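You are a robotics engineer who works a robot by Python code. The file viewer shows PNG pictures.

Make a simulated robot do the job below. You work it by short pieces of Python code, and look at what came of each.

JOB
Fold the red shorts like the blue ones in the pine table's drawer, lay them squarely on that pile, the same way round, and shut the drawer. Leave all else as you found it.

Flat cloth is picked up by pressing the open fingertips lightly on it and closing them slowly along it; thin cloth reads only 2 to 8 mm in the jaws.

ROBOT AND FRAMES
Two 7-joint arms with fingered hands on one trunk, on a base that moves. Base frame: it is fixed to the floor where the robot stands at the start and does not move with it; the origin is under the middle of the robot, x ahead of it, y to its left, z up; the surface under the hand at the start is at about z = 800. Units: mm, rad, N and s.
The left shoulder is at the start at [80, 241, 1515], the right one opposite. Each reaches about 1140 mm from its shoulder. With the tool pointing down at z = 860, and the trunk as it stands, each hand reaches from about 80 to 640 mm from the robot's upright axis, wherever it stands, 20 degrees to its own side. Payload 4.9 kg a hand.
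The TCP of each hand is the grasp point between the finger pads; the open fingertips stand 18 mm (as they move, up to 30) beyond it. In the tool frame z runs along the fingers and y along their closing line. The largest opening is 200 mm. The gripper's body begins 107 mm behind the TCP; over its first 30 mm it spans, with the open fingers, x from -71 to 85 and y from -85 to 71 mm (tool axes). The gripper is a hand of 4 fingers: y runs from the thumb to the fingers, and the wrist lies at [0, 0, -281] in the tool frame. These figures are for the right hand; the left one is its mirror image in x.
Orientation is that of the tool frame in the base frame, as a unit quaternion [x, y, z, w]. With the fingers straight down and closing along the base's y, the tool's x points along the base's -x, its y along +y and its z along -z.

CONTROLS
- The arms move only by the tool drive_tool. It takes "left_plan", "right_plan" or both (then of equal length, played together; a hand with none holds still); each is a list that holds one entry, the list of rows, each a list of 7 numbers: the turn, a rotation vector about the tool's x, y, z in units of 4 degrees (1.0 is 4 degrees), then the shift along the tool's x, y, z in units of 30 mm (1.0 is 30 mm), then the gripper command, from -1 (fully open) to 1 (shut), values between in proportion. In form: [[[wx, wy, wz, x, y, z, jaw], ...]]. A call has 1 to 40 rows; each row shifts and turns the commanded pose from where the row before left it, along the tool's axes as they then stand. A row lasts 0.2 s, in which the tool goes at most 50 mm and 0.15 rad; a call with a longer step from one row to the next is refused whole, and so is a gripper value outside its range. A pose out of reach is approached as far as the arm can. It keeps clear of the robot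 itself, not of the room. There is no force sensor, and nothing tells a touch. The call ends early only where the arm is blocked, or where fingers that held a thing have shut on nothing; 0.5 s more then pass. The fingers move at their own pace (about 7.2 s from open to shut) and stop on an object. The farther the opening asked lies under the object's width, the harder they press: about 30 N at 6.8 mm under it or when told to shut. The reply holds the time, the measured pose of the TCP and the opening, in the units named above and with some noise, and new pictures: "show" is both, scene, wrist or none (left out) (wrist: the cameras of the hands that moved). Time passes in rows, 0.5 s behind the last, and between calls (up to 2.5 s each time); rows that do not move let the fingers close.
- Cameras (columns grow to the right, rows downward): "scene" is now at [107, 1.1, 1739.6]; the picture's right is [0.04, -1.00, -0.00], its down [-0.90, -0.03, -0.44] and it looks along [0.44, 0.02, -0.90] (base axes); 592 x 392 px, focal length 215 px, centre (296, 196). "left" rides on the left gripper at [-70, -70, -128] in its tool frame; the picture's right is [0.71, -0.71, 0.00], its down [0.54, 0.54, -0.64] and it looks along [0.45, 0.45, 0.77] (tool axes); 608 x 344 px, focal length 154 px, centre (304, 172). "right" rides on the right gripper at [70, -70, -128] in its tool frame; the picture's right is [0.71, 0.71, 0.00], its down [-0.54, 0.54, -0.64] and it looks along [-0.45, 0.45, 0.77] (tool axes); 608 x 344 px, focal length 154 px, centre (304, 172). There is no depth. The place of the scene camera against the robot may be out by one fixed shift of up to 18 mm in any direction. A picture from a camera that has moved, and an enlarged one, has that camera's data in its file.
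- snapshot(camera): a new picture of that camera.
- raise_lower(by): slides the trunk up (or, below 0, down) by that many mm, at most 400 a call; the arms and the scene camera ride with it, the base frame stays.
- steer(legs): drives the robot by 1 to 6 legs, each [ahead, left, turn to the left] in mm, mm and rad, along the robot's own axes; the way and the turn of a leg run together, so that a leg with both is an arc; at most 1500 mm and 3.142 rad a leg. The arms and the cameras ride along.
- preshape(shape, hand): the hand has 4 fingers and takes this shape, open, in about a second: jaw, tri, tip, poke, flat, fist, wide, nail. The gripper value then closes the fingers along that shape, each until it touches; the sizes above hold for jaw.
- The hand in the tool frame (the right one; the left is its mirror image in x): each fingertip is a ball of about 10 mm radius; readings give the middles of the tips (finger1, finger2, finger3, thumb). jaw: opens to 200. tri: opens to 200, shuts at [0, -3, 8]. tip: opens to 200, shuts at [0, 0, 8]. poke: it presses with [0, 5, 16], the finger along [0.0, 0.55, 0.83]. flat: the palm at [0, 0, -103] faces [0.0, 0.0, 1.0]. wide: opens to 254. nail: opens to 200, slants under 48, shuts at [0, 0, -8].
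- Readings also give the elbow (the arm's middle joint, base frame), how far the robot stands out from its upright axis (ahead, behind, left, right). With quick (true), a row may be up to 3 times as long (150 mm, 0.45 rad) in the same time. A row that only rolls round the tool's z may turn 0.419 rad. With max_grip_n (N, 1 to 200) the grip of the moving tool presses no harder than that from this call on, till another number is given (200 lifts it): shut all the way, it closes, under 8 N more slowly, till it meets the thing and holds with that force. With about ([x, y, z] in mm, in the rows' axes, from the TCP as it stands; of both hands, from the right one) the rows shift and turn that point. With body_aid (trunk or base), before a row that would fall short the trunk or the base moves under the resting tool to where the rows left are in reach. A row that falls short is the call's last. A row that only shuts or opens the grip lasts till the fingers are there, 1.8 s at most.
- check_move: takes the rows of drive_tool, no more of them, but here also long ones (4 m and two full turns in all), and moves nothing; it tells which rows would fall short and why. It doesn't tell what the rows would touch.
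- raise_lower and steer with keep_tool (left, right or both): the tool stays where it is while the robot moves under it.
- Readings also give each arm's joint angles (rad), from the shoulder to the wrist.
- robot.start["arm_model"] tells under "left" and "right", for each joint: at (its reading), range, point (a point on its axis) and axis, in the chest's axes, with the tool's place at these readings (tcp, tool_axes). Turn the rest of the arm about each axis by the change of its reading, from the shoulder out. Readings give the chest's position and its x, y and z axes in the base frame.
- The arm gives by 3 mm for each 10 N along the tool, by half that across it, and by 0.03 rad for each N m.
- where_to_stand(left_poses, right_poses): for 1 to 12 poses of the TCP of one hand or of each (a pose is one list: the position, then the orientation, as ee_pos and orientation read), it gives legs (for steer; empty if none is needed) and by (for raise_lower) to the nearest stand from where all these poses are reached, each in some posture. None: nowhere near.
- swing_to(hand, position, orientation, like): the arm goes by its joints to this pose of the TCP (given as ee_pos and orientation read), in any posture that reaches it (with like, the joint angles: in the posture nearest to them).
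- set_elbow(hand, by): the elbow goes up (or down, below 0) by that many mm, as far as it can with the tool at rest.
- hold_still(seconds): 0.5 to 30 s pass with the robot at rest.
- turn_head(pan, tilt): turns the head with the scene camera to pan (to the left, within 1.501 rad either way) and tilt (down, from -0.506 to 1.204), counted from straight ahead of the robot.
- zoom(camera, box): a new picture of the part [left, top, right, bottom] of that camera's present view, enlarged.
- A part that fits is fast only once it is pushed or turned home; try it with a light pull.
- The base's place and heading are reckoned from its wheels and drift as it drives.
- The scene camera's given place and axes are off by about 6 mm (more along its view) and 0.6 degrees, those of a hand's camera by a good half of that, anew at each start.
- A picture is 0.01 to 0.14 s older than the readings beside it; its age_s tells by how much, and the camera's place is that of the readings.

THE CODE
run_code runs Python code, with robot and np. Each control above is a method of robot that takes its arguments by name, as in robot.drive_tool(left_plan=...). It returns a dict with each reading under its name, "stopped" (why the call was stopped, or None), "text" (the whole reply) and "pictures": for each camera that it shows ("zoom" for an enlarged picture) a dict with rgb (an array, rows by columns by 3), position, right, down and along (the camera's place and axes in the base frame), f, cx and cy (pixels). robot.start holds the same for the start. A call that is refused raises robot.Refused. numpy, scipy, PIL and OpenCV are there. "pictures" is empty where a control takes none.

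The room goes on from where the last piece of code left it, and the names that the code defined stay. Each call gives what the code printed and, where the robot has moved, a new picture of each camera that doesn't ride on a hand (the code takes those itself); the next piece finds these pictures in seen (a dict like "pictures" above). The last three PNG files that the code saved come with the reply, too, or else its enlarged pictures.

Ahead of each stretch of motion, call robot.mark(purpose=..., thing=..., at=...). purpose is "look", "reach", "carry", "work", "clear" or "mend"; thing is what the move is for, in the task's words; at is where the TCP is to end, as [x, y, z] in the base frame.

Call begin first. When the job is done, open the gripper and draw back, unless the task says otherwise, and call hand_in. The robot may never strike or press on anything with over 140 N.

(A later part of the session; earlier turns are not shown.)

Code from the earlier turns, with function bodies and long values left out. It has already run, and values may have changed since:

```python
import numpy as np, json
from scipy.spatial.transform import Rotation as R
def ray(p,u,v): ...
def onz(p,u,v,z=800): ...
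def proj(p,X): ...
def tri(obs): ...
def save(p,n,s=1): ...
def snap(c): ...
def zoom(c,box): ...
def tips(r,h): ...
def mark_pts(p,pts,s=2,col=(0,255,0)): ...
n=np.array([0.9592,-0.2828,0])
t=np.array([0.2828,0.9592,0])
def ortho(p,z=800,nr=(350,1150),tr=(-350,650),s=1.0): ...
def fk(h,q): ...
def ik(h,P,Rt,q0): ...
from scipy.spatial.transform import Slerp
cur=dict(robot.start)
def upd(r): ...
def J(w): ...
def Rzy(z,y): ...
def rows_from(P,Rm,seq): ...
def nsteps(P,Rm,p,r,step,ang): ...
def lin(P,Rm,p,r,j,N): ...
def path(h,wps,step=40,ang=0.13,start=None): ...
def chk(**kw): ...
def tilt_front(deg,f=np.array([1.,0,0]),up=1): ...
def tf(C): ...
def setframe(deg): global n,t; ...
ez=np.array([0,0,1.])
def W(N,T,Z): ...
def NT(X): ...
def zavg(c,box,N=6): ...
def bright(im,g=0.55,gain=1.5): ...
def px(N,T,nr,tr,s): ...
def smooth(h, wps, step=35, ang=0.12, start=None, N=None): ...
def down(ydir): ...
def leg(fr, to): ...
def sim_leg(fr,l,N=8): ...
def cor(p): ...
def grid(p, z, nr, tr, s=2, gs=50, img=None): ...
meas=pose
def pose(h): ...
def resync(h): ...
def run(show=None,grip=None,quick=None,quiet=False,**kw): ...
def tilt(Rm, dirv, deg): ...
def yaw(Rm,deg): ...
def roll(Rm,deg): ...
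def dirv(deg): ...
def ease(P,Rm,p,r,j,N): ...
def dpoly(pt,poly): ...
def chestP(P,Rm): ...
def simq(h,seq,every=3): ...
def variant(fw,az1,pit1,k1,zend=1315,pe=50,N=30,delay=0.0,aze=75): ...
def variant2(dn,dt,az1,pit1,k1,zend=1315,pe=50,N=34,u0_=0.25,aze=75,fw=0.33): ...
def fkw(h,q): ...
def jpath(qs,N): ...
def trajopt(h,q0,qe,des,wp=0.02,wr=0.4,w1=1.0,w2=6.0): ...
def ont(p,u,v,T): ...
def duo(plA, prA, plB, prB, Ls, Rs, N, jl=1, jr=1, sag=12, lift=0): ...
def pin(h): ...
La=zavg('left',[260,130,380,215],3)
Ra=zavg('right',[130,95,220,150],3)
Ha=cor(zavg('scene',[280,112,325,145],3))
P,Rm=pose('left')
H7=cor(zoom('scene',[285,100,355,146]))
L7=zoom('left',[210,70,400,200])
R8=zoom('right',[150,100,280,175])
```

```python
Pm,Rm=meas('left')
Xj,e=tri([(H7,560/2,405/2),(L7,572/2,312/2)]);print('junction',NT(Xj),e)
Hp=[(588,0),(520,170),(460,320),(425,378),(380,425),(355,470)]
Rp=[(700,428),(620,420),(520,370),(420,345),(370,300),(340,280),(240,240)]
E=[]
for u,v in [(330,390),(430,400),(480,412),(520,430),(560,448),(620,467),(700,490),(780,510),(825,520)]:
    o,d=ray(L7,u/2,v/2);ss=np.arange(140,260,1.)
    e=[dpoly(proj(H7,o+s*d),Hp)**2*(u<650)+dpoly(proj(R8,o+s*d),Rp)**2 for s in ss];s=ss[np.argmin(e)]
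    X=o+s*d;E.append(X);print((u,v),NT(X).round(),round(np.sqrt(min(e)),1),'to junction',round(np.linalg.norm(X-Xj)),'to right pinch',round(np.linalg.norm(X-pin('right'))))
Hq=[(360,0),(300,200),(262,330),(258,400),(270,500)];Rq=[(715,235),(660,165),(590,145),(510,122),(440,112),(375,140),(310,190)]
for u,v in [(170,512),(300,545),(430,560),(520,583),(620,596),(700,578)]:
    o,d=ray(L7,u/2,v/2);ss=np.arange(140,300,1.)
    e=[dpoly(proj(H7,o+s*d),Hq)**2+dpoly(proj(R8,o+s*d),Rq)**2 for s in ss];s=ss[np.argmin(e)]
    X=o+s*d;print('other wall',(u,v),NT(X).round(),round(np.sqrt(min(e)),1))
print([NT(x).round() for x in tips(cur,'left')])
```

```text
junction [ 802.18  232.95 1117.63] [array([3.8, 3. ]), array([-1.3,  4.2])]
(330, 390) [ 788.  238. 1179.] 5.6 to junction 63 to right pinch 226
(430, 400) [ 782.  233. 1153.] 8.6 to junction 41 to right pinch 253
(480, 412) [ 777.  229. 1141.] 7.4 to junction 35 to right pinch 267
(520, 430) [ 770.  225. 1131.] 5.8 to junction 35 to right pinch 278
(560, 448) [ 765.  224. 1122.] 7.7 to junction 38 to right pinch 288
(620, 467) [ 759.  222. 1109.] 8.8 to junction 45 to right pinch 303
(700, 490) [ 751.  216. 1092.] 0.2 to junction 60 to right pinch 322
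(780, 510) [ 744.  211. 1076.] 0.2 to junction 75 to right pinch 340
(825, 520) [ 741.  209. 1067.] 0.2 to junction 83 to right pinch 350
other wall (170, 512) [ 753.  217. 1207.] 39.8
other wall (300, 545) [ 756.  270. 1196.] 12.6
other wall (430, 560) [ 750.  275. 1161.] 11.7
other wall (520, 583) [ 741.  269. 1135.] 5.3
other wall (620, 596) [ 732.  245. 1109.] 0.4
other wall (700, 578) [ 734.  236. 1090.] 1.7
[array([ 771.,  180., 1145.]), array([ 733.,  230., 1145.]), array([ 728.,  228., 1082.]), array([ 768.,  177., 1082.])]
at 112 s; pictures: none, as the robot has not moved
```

```python
RL4=roll(tilt_front(14,dirv(24),1),-45)
G5=W(780,229,1126)
robot.mark(purpose='reach',thing='red shorts (waistband at the side seam)',at=G5.tolist())
seq=smooth('left',[(W(733,205,1136),RL4,J(36),7),(W(752,217,1134),RL4,J(36),9),(G5,RL4,J(36),9)])
print(len(seq),chk(left=seq).split('left fingertips')[0])
r=run(left=seq)
H7=cor(zoom('scene',[285,100,355,146]));save(bright(H7['rgb'],.7,1.6),'a.png',2)
L7=zoom('left',[210,70,400,200]);save(bright(L7['rgb'],.6,1.7),'b.png',2)
R8=zoom('right',[150,100,280,175]);save(bright(R8['rgb'],.7,1.5),'c.png',2)
```

```text
10 every row is in reach

left NT [ 781.86  228.16 1126.3 ] err [ 1.86 -0.84  0.3 ] rot err 0.004 w 36.7 q [-0.892, 0.257, 0.976, 1.794, 1.021, -1.412, -0.372]
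t 114.7 rows 10
at 118 s; pictures: scene, a.png, b.png, c.png
```

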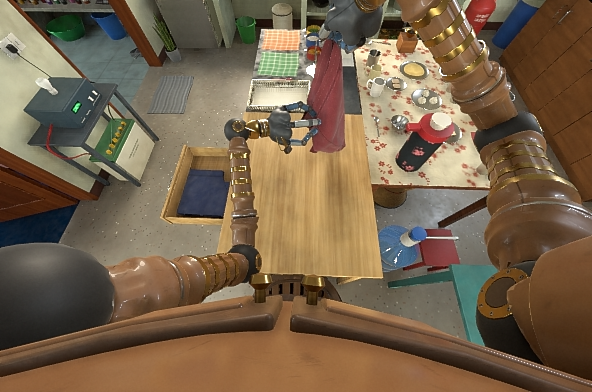

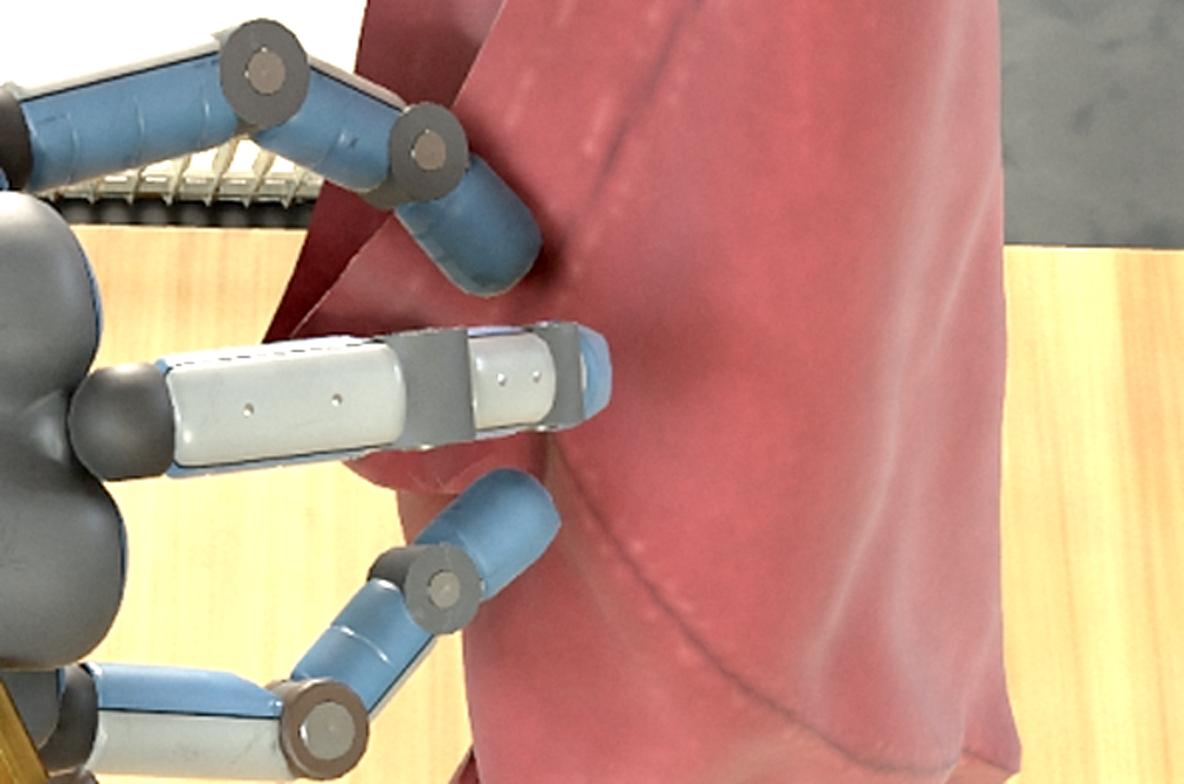

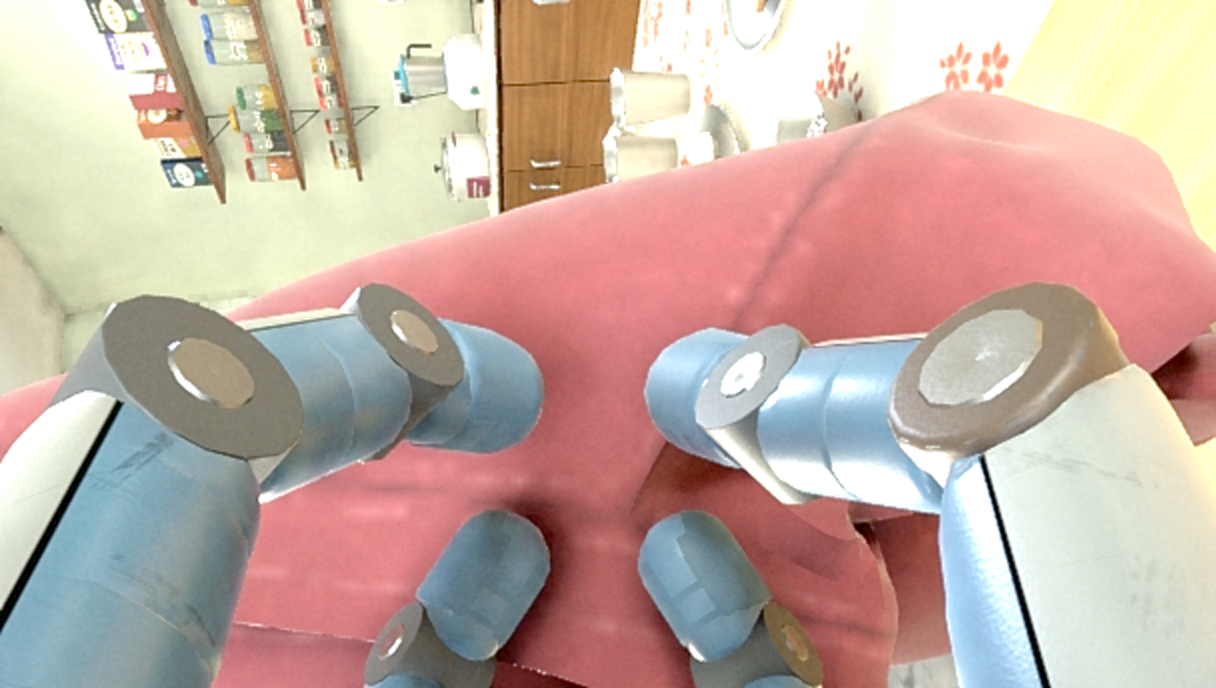

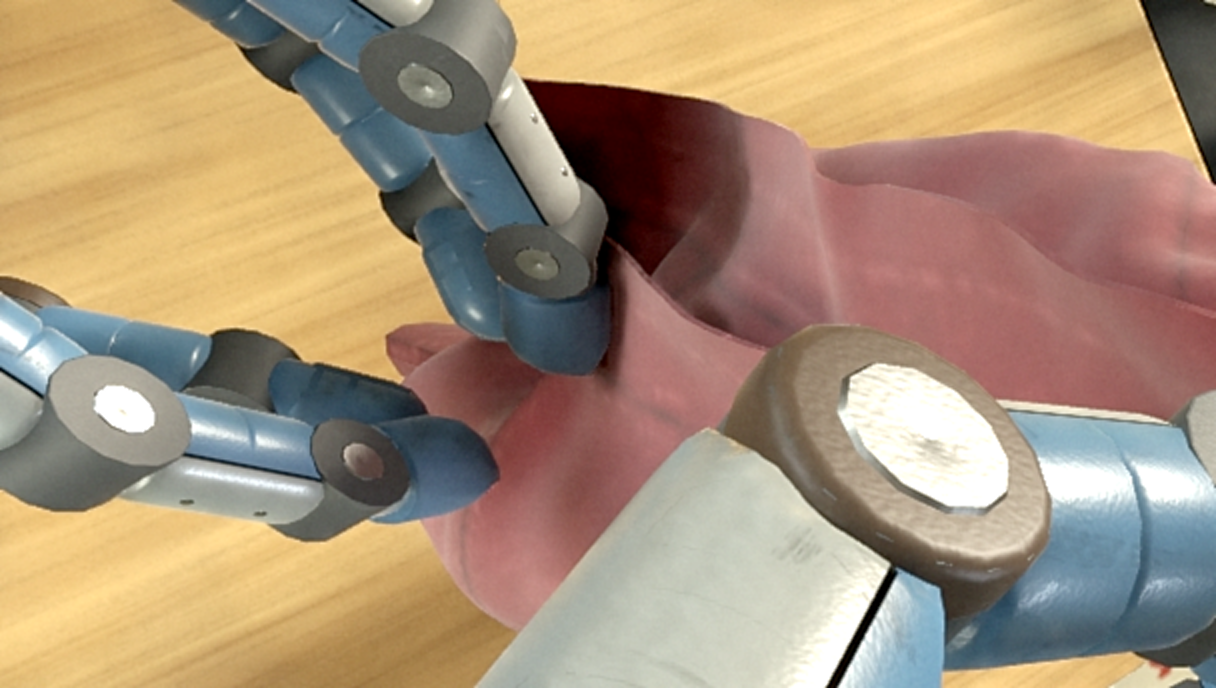

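```python
P,Rm=pose('left')
RL5=roll(tilt_front(14,dirv(12),1),-45)
robot.mark(purpose='mend',thing='red shorts (waistband at the side seam)',at=W(700,215,1142).tolist())
seq=smooth('left',[(W(745,205,1134),RL4,J(40),14),(W(695,215,1144),RL5,J(40),16)])
r=run(left=seq)
```

```text
left NT [ 696.52  213.47 1144.6 ] err [ 1.52 -1.53  0.6 ] rot err 0.005 w 40.9 q [-0.63, 0.394, 0.976, 1.707, 1.065, -1.848, -0.496]
t 119.8 rows 7
at 120 s; pictures: scene
```

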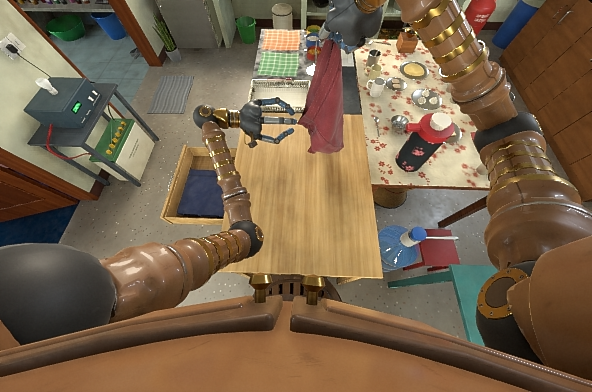

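```python
H7=cor(zoom('scene',[275,95,355,148]));save(bright(H7['rgb'],.7,1.6),'a.png',2)
L7=zoom('left',[210,70,400,200]);save(bright(L7['rgb'],.6,1.7),'b.png',2)
R8=zoom('right',[150,80,290,165]);save(bright(R8['rgb'],.7,1.5),'c.png',2)
```

```text
at 121 s; pictures: a.png, b.png, c.png
```

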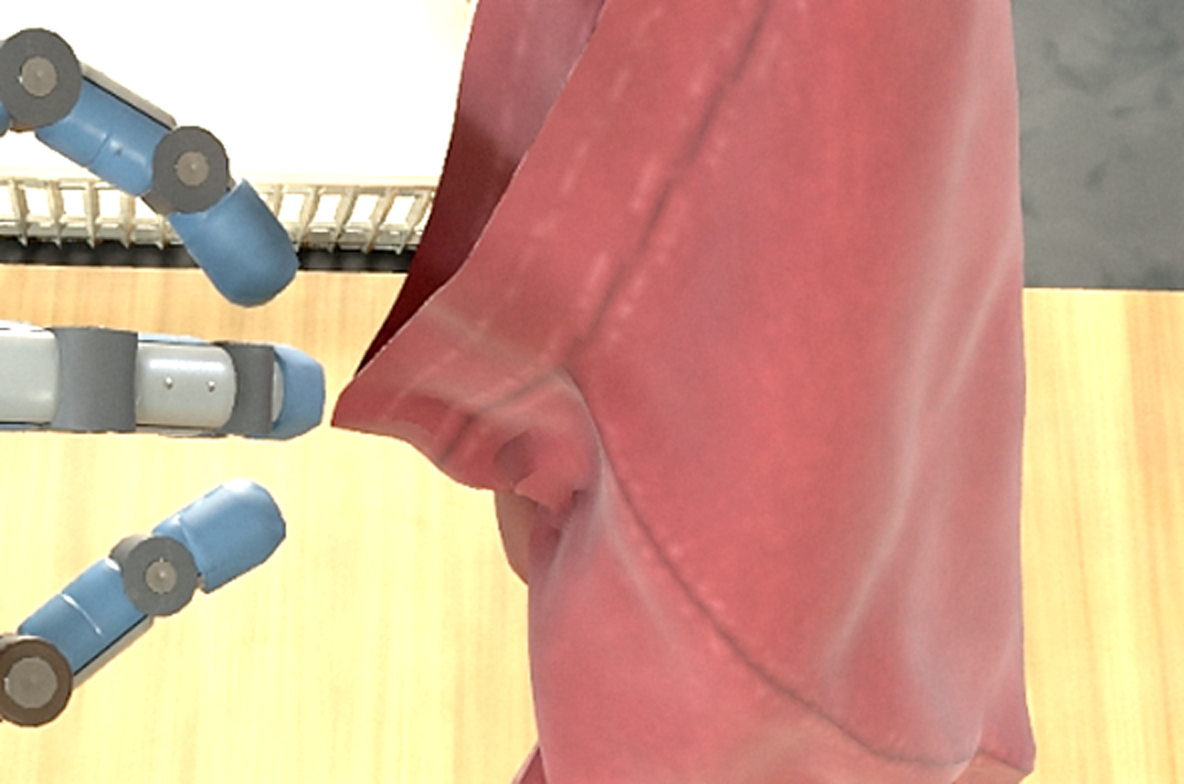

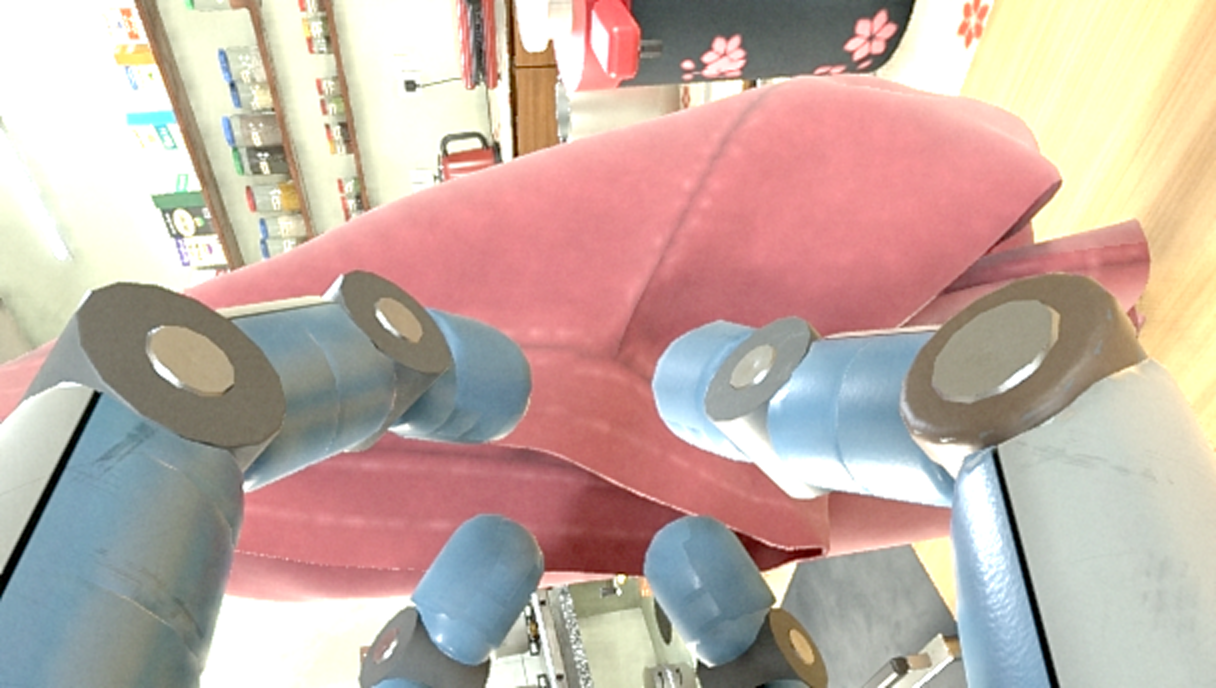

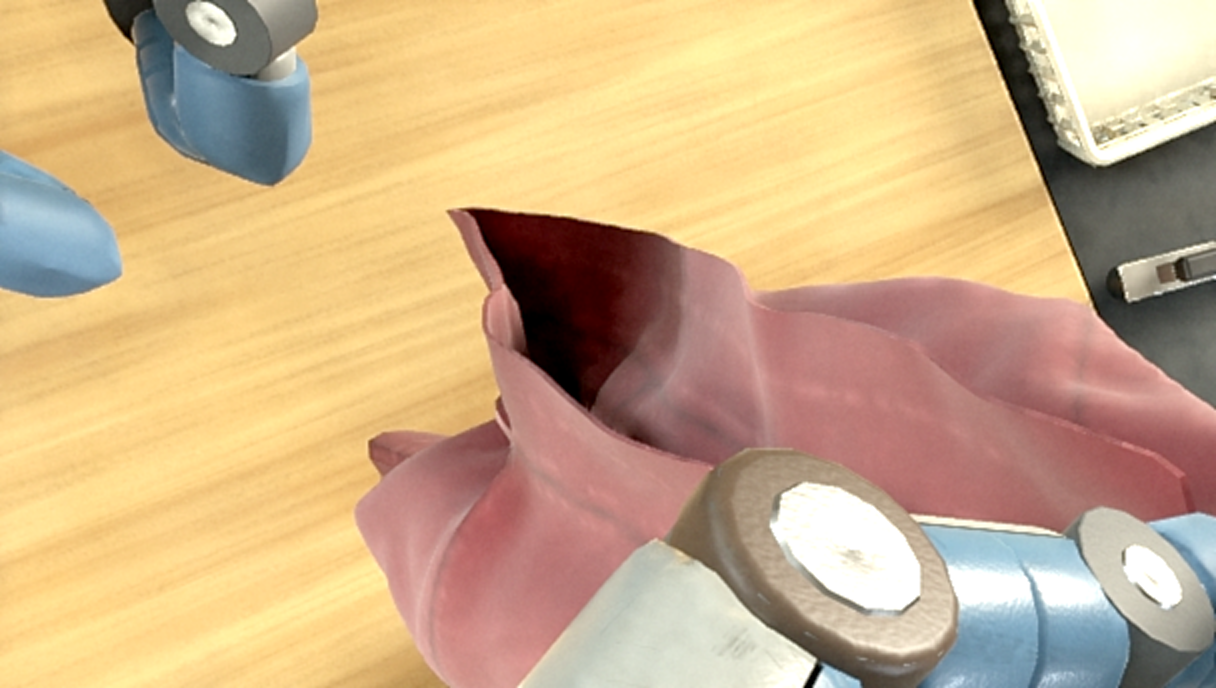

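```python
Xj,e=tri([(H7,565/2,365/2),(L7,617/2,355/2),(R8,512/2,455/2)]);print('junction',NT(Xj),e)
Xc,e=tri([(H7,333/2,424/2),(L7,826/2,552/2),(R8,448/2,210/2)]);print('crease',NT(Xc),e)
Hp=[(605,0),(555,110),(505,195),(465,265),(425,300),(360,372),(333,424)]
Rp=[(712,466),(640,445),(575,405),(520,355),(488,330),(486,300),(497,288),(448,210)]
for u,v in [(400,445),(520,447),(560,457),(600,477),(650,497),(720,527),(780,547)]:
    o,d=ray(L7,u/2,v/2);ss=np.arange(140,300,1.)
    e=[dpoly(proj(H7,o+s*d),Hp)**2+dpoly(proj(R8,o+s*d),Rp)**2 for s in ss];s=ss[np.argmin(e)]
    X=o+s*d;print((u,v),NT(X).round(),round(np.sqrt(min(e)),1),'to junction',round(np.linalg.norm(X-Xj)),'to right pinch',round(np.linalg.norm(X-pin('right'))))
Hq=[(472,0),(450,130),(415,260),(385,330),(357,372)];Rq=[(830,316),(752,300),(738,268),(660,236),(560,217),(470,208)]
for u,v in [(240,550),(400,565),(560,570),(630,573),(770,568)]:
    o,d=ray(L7,u/2,v/2);ss=np.arange(140,330,1.)
    e=[dpoly(proj(H7,o+s*d),Hq)**2+dpoly(proj(R8,o+s*d),Rq)**2 for s in ss];s=ss[np.argmin(e)]
    X=o+s*d;print('other wall',(u,v),NT(X).round(),round(np.sqrt(min(e)),1))
```

```text
junction [ 782.51  250.43 1119.35] [array([1.5, 5. ]), array([-2.6,  2.4]), array([ 0.5, -1. ])]
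crease [ 719.67  277.82 1069.59] [array([-1.9,  3. ]), array([-2. , -0.6]), array([2.2, 0. ])]
(400, 445) [ 768.  260. 1185.] 4.7 to junction 68 to right pinch 221
(520, 447) [ 759.  258. 1152.] 6.5 to junction 41 to right pinch 255
(560, 457) [ 753.  258. 1141.] 5.5 to junction 37 to right pinch 267
(600, 477) [ 747.  263. 1131.] 4.6 to junction 39 to right pinch 278
(650, 497) [ 743.  269. 1117.] 5.4 to junction 44 to right pinch 292
(720, 527) [ 730.  272. 1099.] 1.2 to junction 60 to right pinch 313
(780, 547) [ 722.  276. 1082.] 3.4 to junction 75 to right pinch 331
other wall (240, 550) [ 742.  264. 1229.] 29.5
other wall (400, 565) [ 754.  298. 1192.] 6.4
other wall (560, 570) [ 750.  308. 1142.] 5.1
other wall (630, 573) [ 745.  309. 1119.] 3.3
other wall (770, 568) [ 729.  297. 1078.] 1.2
at 121 s; pictures: none, as the robot has not moved
```

```python
RL6=roll(tilt_front(16,dirv(9),1),-30)
G6=W(760,261,1131)
robot.mark(purpose='reach',thing='red shorts (waistband at the side seam)',at=G6.tolist())
seq=smooth('left',[(W(690,250,1148),RL6,J(38),12),(W(715,263,1143),RL6,J(38),10),(W(740,265,1137),RL6,J(38),9),(G6,RL6,J(38),8)])
c=chk(left=seq).split('left fingertips')[0];print(len(seq),c)
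if c.startswith('every'): r=run(left=seq)
H7=cor(zoom('scene',[275,95,355,148]));save(bright(H7['rgb'],.7,1.6),'a.png',2)
L7=zoom('left',[210,70,400,200]);save(bright(L7['rgb'],.6,1.7),'b.png',2)
R8=zoom('right',[150,80,290,165]);save(bright(R8['rgb'],.7,1.5),'c.png',2)
```

```text
12 every row is in reach

left NT [ 761.45  259.67 1131.1 ] err [ 1.45 -1.33  0.1 ] rot err 0.006 w 36.7 q [-0.494, 0.461, 0.702, 1.525, 1.019, -1.735, -0.782]
t 123.7 rows 12
at 124 s; pictures: scene, a.png, b.png, c.png
```

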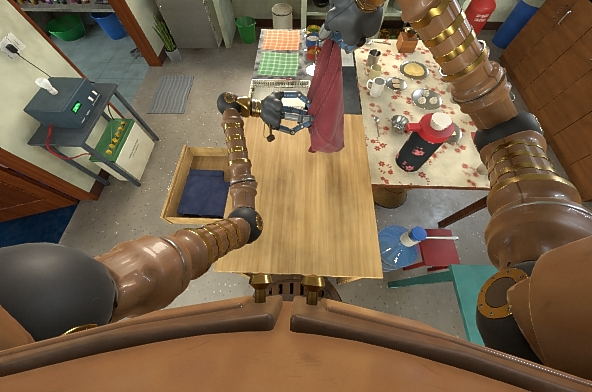

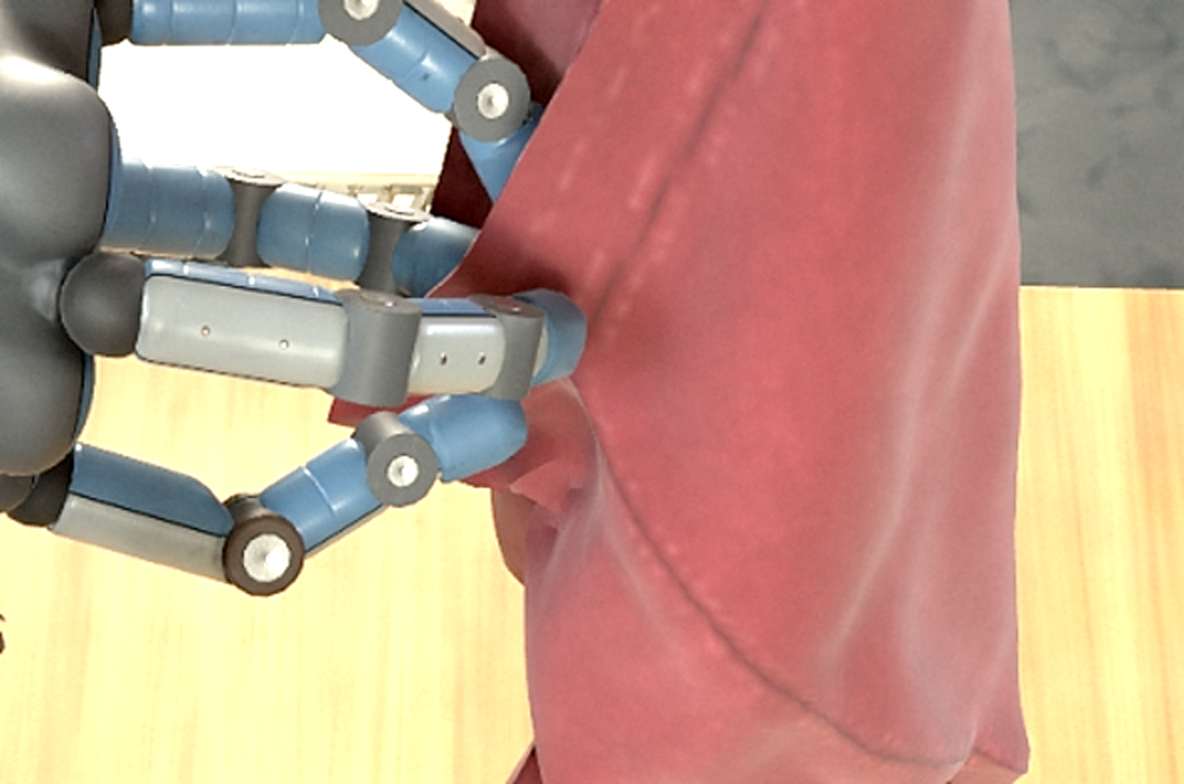

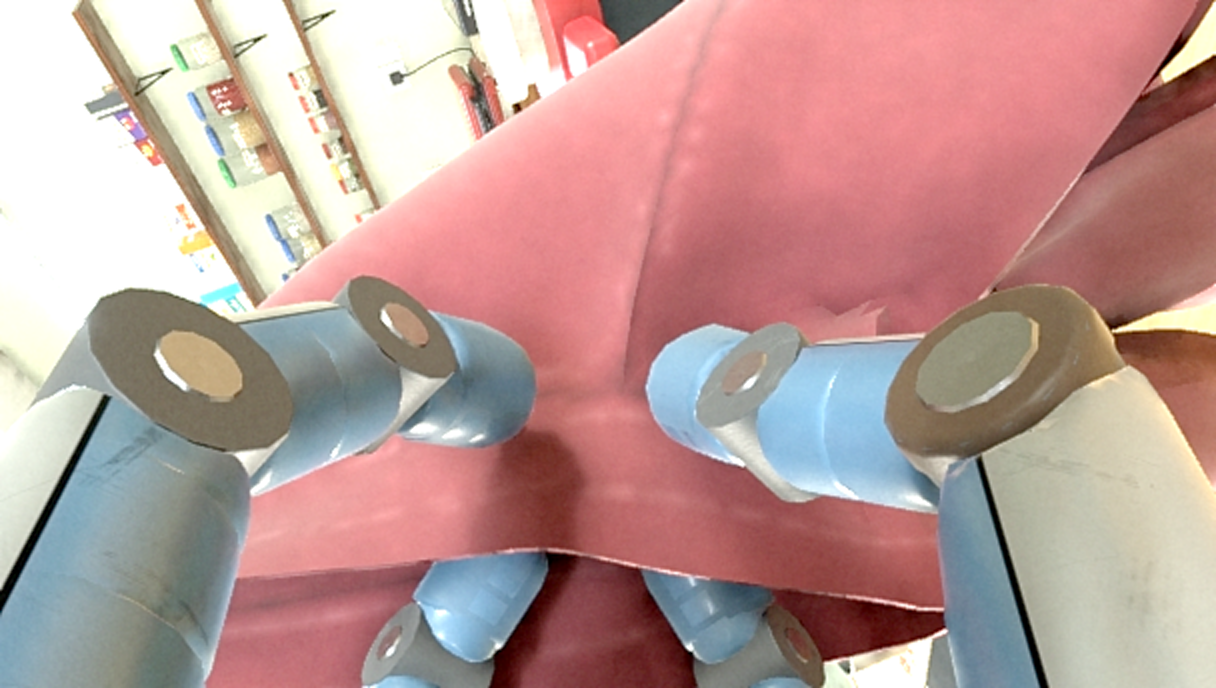

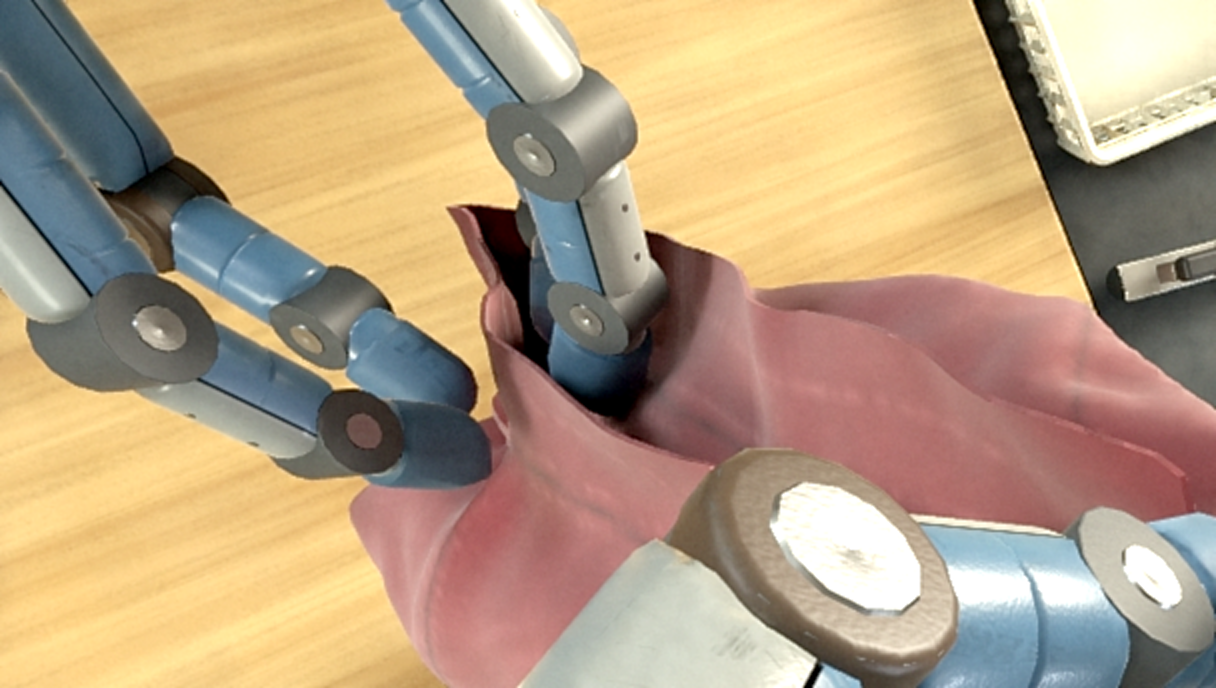

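```python
G7=G6+W(2,0,-5)
r=run(left=[((G6+G7)/2,RL6,J(30)),(G7,RL6,J(22)),(G7,RL6,1.0),(G7,RL6,1.0)],grip=20);print(r['left_fingertips'])
L7=zoom('left',[210,70,400,200]);save(bright(L7['rgb'],.6,1.7),'a.png',2)
# plan the swap: left up, right down
def Rtool(az,pit,rl): return roll(tilt_front(pit,dirv(az),1),rl)
RRn=pose('right')[1]
for rl in (45,135,-135,-45):
    Rt=Rtool(150,8,rl);print(rl,np.degrees(np.linalg.norm(R.from_matrix(RRn.T@Rt).as_rotvec())),'cam',NT(Rt@np.array([70,-70,-128])),ik('right',*chestP(W(700,255,1090),Rt),np.array([0.3,0.3,-0.8,1.8,1.2,-0.9,0.5])))
print(NT(RRn@np.array([70,-70,-128])),[NT(RRn[:,i]) for i in range(3)])
```

```text
left NT [ 763.41  259.75 1126.2 ] err [ 1.41 -1.25  0.2 ] rot err 0.005 w 0.0 q [-0.496, 0.457, 0.7, 1.517, 1.019, -1.728, -0.792]
t 126.0 rows 4
[[-11.6, -2.1, 11.0], [0.8, 11.4, 12.2], [11.6, 2.1, 13.5], [0.0, -9.8, 10.0]]
45 73.33986082304428 cam [  60.27 -149.11   17.81] (array([ 0.52,  0.17, -0.68,  1.67,  1.33, -0.94, -0.4 ]), np.float64(0.001820955769738668))
135 64.84167587086425 cam [ 97.84 -56.49 115.85] (array([ 0.47,  0.16, -0.62,  1.66,  1.32, -0.95,  1.17]), np.float64(0.0008970441157588534))
-135 133.87996396636964 cam [159.27  22.35  17.81] (array([ 0.43,  0.16, -0.58,  1.66,  1.32, -0.95,  2.74]), np.float64(0.0035261416233663885))
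-45 146.26105036307774 cam [121.7  -70.27 -80.22] (array([ 0.56,  0.17, -0.73,  1.66,  1.34, -0.93, -1.97]), np.float64(0.004560110498800074))
[-68.44 -75.81 125.51] [array([-0.43,  0.59,  0.68]), array([0.89, 0.43, 0.18]), array([-0.18,  0.68, -0.71])]
at 127 s; pictures: scene, a.png
```

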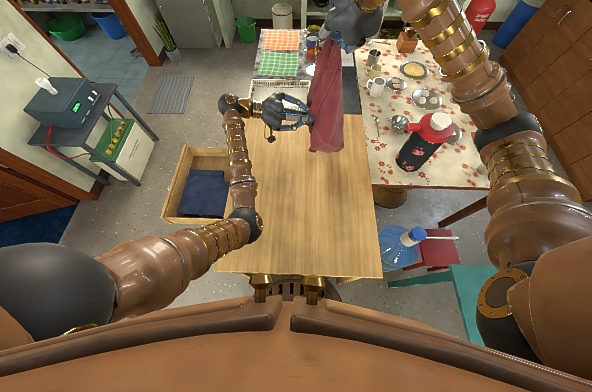

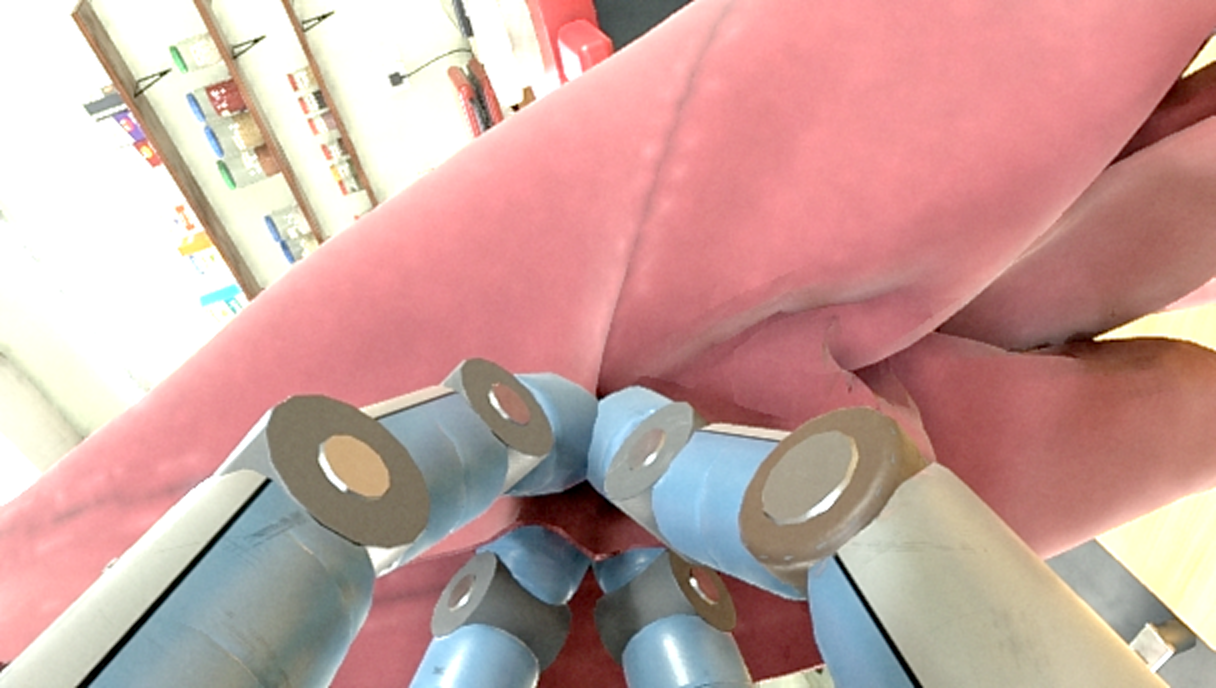

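```python
RLa=Rtool(55,35,60);RLb=Rtool(75,38,125)
RRa=RRn@R.from_rotvec(R.from_matrix(RRn.T@Rtool(150,10,135)).as_rotvec()*0.3).as_matrix();RRb=Rtool(150,10,135)
plA,prA=pin('left'),pin('right');print(np.linalg.norm(plA-prA))
pl_top=W(660,290,1398)
def arc_swap(N):
    SL=Slerp([0,.55,1],R.from_matrix(np.array([RL6,RLa,RLb])));SR=Slerp([0,.45,1],R.from_matrix(np.array([RRn,RRa,RRb])))
    d0=plA-prA;prB=W(735,262,1150);d1=pl_top-prB
    a0=np.arctan2(-(d0@n),-d0[2]);a1=np.arctan2(-(d1@n),-d1[2]);l0=np.hypot(d0@n,d0[2]);l1=np.hypot(d1@n,d1[2])
    m0=(plA+prA)/2;m1=(pl_top+prB)/2;sl=[];sr=[]
    for k in range(1,N+1):
        u=k/N;s=min(1,0.5*u+0.5*u*u*(3-2*u));a=a0+(a1-a0)*s;l=l0+(l1-l0)*s-14*np.sin(np.pi*s)
        d=-n*l*np.sin(a)-ez*l*np.cos(a)+t*((d0@t)*(1-s)+(d1@t)*s);m=m0+(m1-m0)*s+ez*60*np.sin(np.pi*s)
        A=SL(s).as_matrix();B=SR(s).as_matrix();sl.append((m+d/2-A[:,2]*6,A,1));sr.append((m-d/2-B[:,2]*6,B,1))
    return sl,sr
sl,sr=arc_swap(32)
print([(NT(a[0]).round().tolist(),NT(b[0]).round().tolist()) for a,b in list(zip(sl,sr))[::4]])
print(chk(left=sl,right=sr).split('left fingertips')[0]);simq('left',sl,4);simq('right',sr,4)
```

```text
279.1499501447318
[([754.0, 261.0, 1132.0], [835.0, 285.0, 1401.0]), ([715.0, 264.0, 1166.0], [856.0, 283.0, 1404.0]), ([671.0, 267.0, 1220.0], [876.0, 279.0, 1395.0]), ([635.0, 270.0, 1282.0], [884.0, 275.0, 1368.0]), ([615.0, 273.0, 1339.0], [874.0, 271.0, 1322.0]), ([613.0, 277.0, 1380.0], [846.0, 267.0, 1265.0]), ([627.0, 281.0, 1400.0], [806.0, 264.0, 1210.0]), ([646.0, 284.0, 1404.0], [764.0, 261.0, 1170.0])]
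every row is in reach

0 [-0.48  0.47  0.69  1.52  1.   -1.74 -0.82] 0.0
4 [-0.42  0.48  0.64  1.67  0.9  -1.81 -0.9 ] 0.0
8 [-0.35  0.51  0.56  1.84  0.76 -1.88 -1.03] 0.0
12 [-0.29  0.54  0.45  2.01  0.6  -1.92 -1.22] 0.0
16 [-0.24  0.56  0.33  2.15  0.43 -1.88 -1.44] 0.0
20 [-0.17  0.64  0.19  2.16  0.33 -1.95 -1.67] 0.0
24 [-0.13  0.69  0.05  2.16  0.23 -1.97 -1.87] 0.0
28 [-0.11  0.69 -0.07  2.16  0.15 -1.95 -2.03] 0.0
31 [-0.1   0.69 -0.14  2.16  0.1  -1.92 -2.11] 0.0
0 [ 0.63  1.16 -1.03  2.09  0.77 -1.7   2.08] 0.0
4 [ 0.69  1.12 -1.    2.11  0.82 -1.66  2.05] 0.0
8 [ 0.75  1.05 -0.97  2.12  0.87 -1.6   2.  ] 0.0
12 [ 0.81  0.94 -0.96  2.13  0.9  -1.53  1.95] 0.0
16 [ 0.86  0.78 -0.98  2.11  0.94 -1.4   1.88] 0.0
20 [ 0.91  0.59 -1.01  2.05  1.01 -1.25  1.75] 0.0
24 [ 0.92  0.43 -1.03  1.96  1.11 -1.11  1.61] 0.0
28 [ 0.89  0.33 -1.04  1.85  1.23 -1.    1.47] 0.0
31 [ 0.86  0.3  -1.04  1.79  1.32 -0.94  1.39] 0.0
at 127 s; pictures: scene
```

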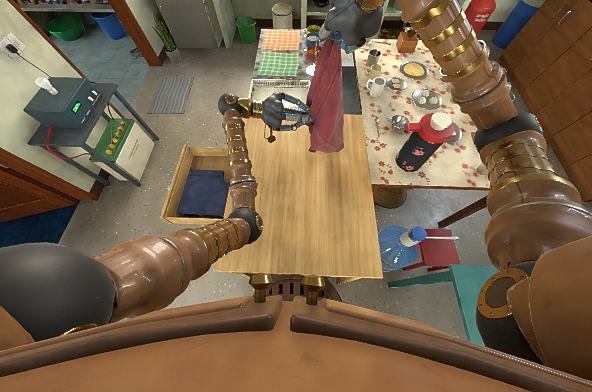

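```python
robot.mark(purpose='work',thing='red shorts (hang them from the left side seam)',at=sl[-1][0].tolist())
r=run(left=sl[:16],right=sr[:16]);print(r['left_fingertips'])
H8=cor(zoom('scene',[220,30,400,180]));save(bright(H8['rgb'],.7,1.5),'a.png',2)
save(bright(snap('left')['rgb'],.7,1.5),'b.png',2)
```

```text
left NT [ 620.19  271.28 1327.  ] err [ 2.26 -0.97  0.9 ] rot err 0.005 w 0.0 q [-0.26, 0.56, 0.37, 2.129, 0.473, -1.911, -1.386]
right NT [ 878.16  270.26 1336.2 ] err [-0.12 -2.    1.45] rot err 0.003 w 16.6 q [0.853, 0.836, -0.984, 2.138, 0.923, -1.442, 1.916]
t 130.9 rows 16
[[-11.3, -1.3, 10.0], [-0.1, 10.7, 12.6], [10.8, 3.2, 13.2], [0.0, -9.8, 10.0]]
at 133 s; pictures: scene, a.png, b.png
```

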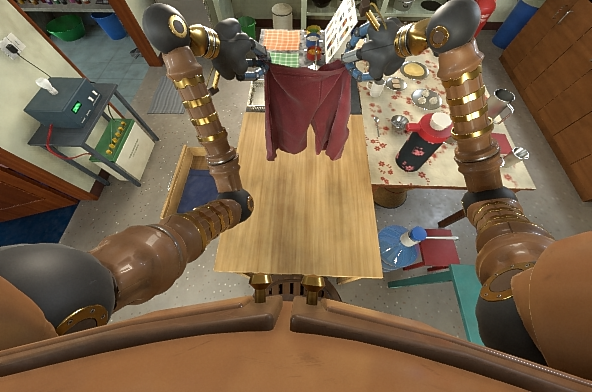

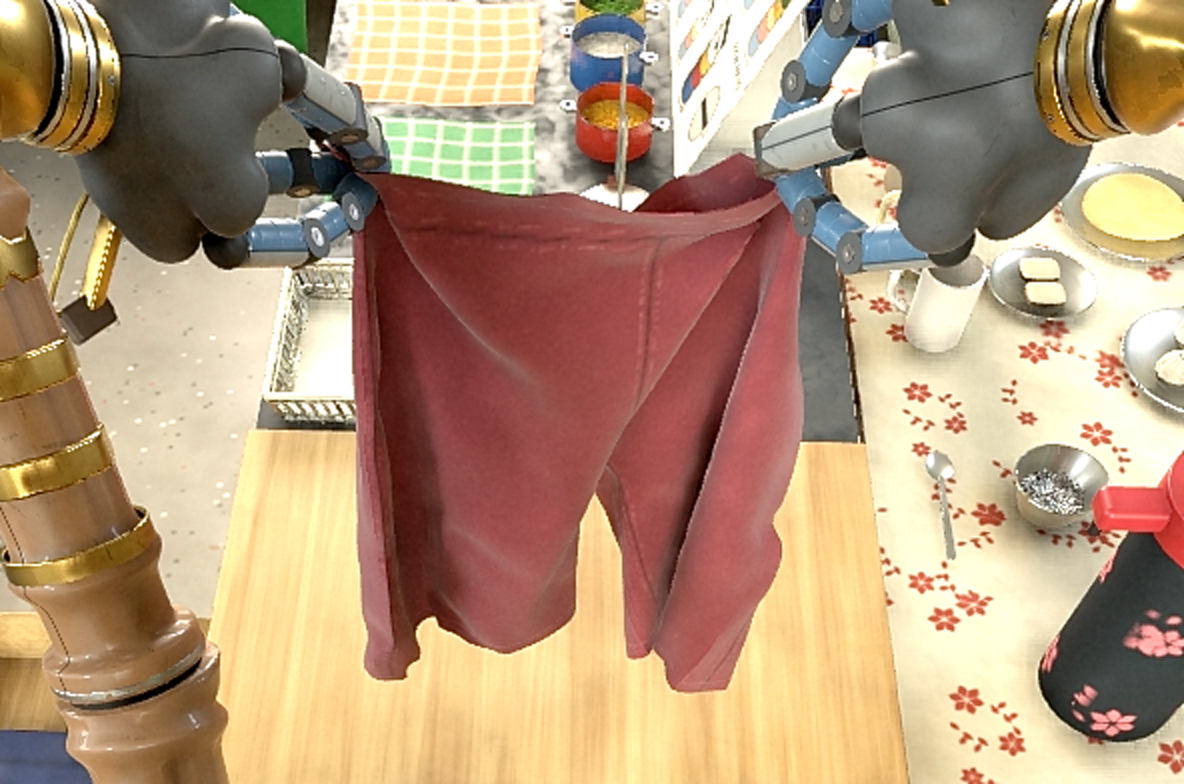

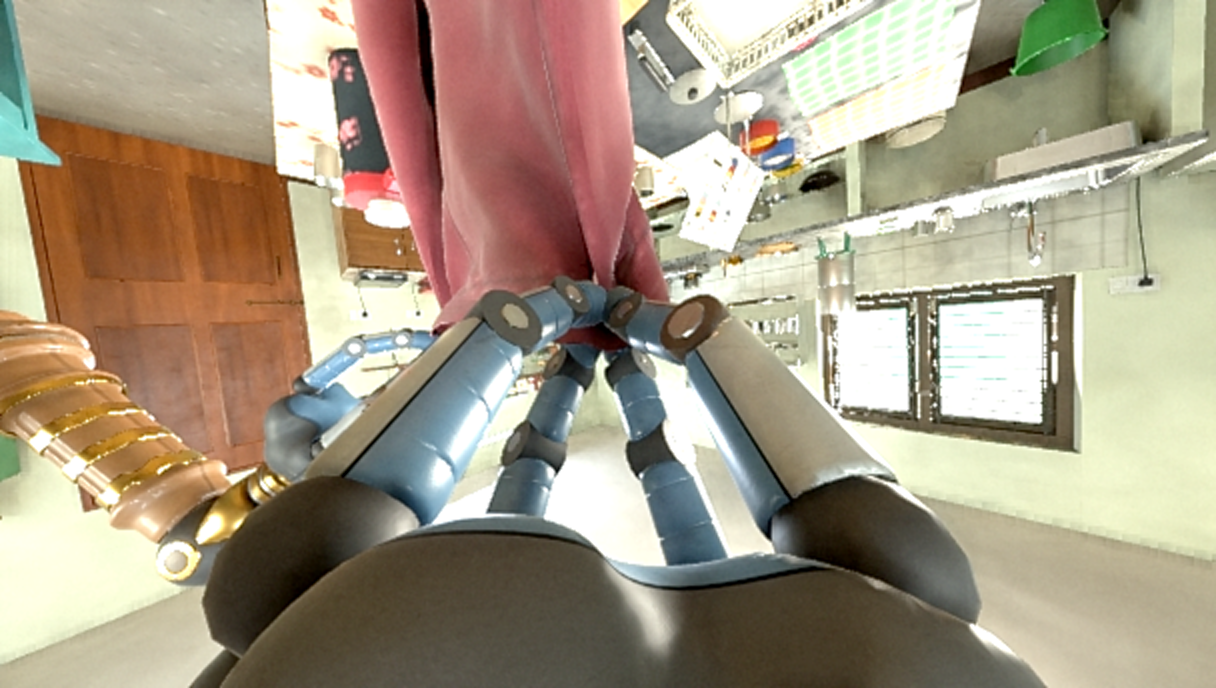

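```python
r=run(left=sl[16:],right=sr[16:]);print(r['left_fingertips'])
P,Rm=pose('right')
RRc=Rtool(150,10,45)
so=W(830,205,1065)
robot.mark(purpose='clear',thing='red shorts',at=so.tolist())
seq=[(P,Rm,J(50))]+smooth('right',[(P-Rm[:,2]*70,Rm,J(60),18),(so,RRc,J(60),20)],ang=0.14)
c=chk(right=seq).split('left fingertips')[0];print(len(seq),c)
if c.startswith('every'): r=run(right=seq)
```

```text
left NT [ 660.01  285.02 1401.4 ] err [ 1.23 -0.41 -0.29] rot err 0.003 w 0.0 q [-0.113, 0.688, -0.127, 2.164, 0.093, -1.934, -2.114]
right NT [ 739.13  258.81 1152.3 ] err [-0.99 -0.24  1.26] rot err 0.005 w 16.6 q [0.864, 0.291, -1.042, 1.801, 1.311, -0.946, 1.391]
t 139.8 rows 16
[[-11.3, -1.3, 10.0], [-0.7, 10.9, 12.2], [10.8, 3.2, 13.2], [-0.2, -9.2, 10.9]]
17 every row is in reach
right fingertips at the last pose, as now bent (base frame): [[842.0, -49.0, 1071.0], [856.0, -38.0, 1077.0], [857.0, -40.0, 1058.0], [846.0, -49.0, 1058.0]]
right NT [ 829.77  205.17 1065.7 ] err [-0.23  0.17  0.7 ] rot err 0.004 w 58.7 q [1.199, 0.066, -1.058, 1.751, 1.363, -1.232, -0.501]
t 145.3 rows 17
at 146 s; pictures: scene
```

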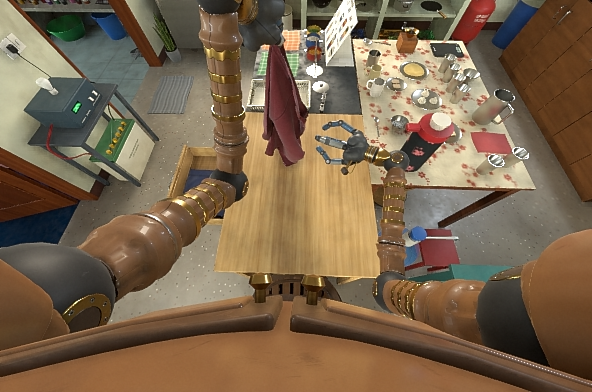

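```python
H8=cor(zoom('scene',[225,70,355,170]));save(bright(H8['rgb'],.7,1.6),'a.png',2)
R8=snap('right');save(bright(R8['rgb'],.7,1.5),'b.png',2)
L8=snap('left');save(bright(L8['rgb'],.7,1.5),'c.png',2)
```

```text
at 147 s; pictures: a.png, b.png, c.png
```

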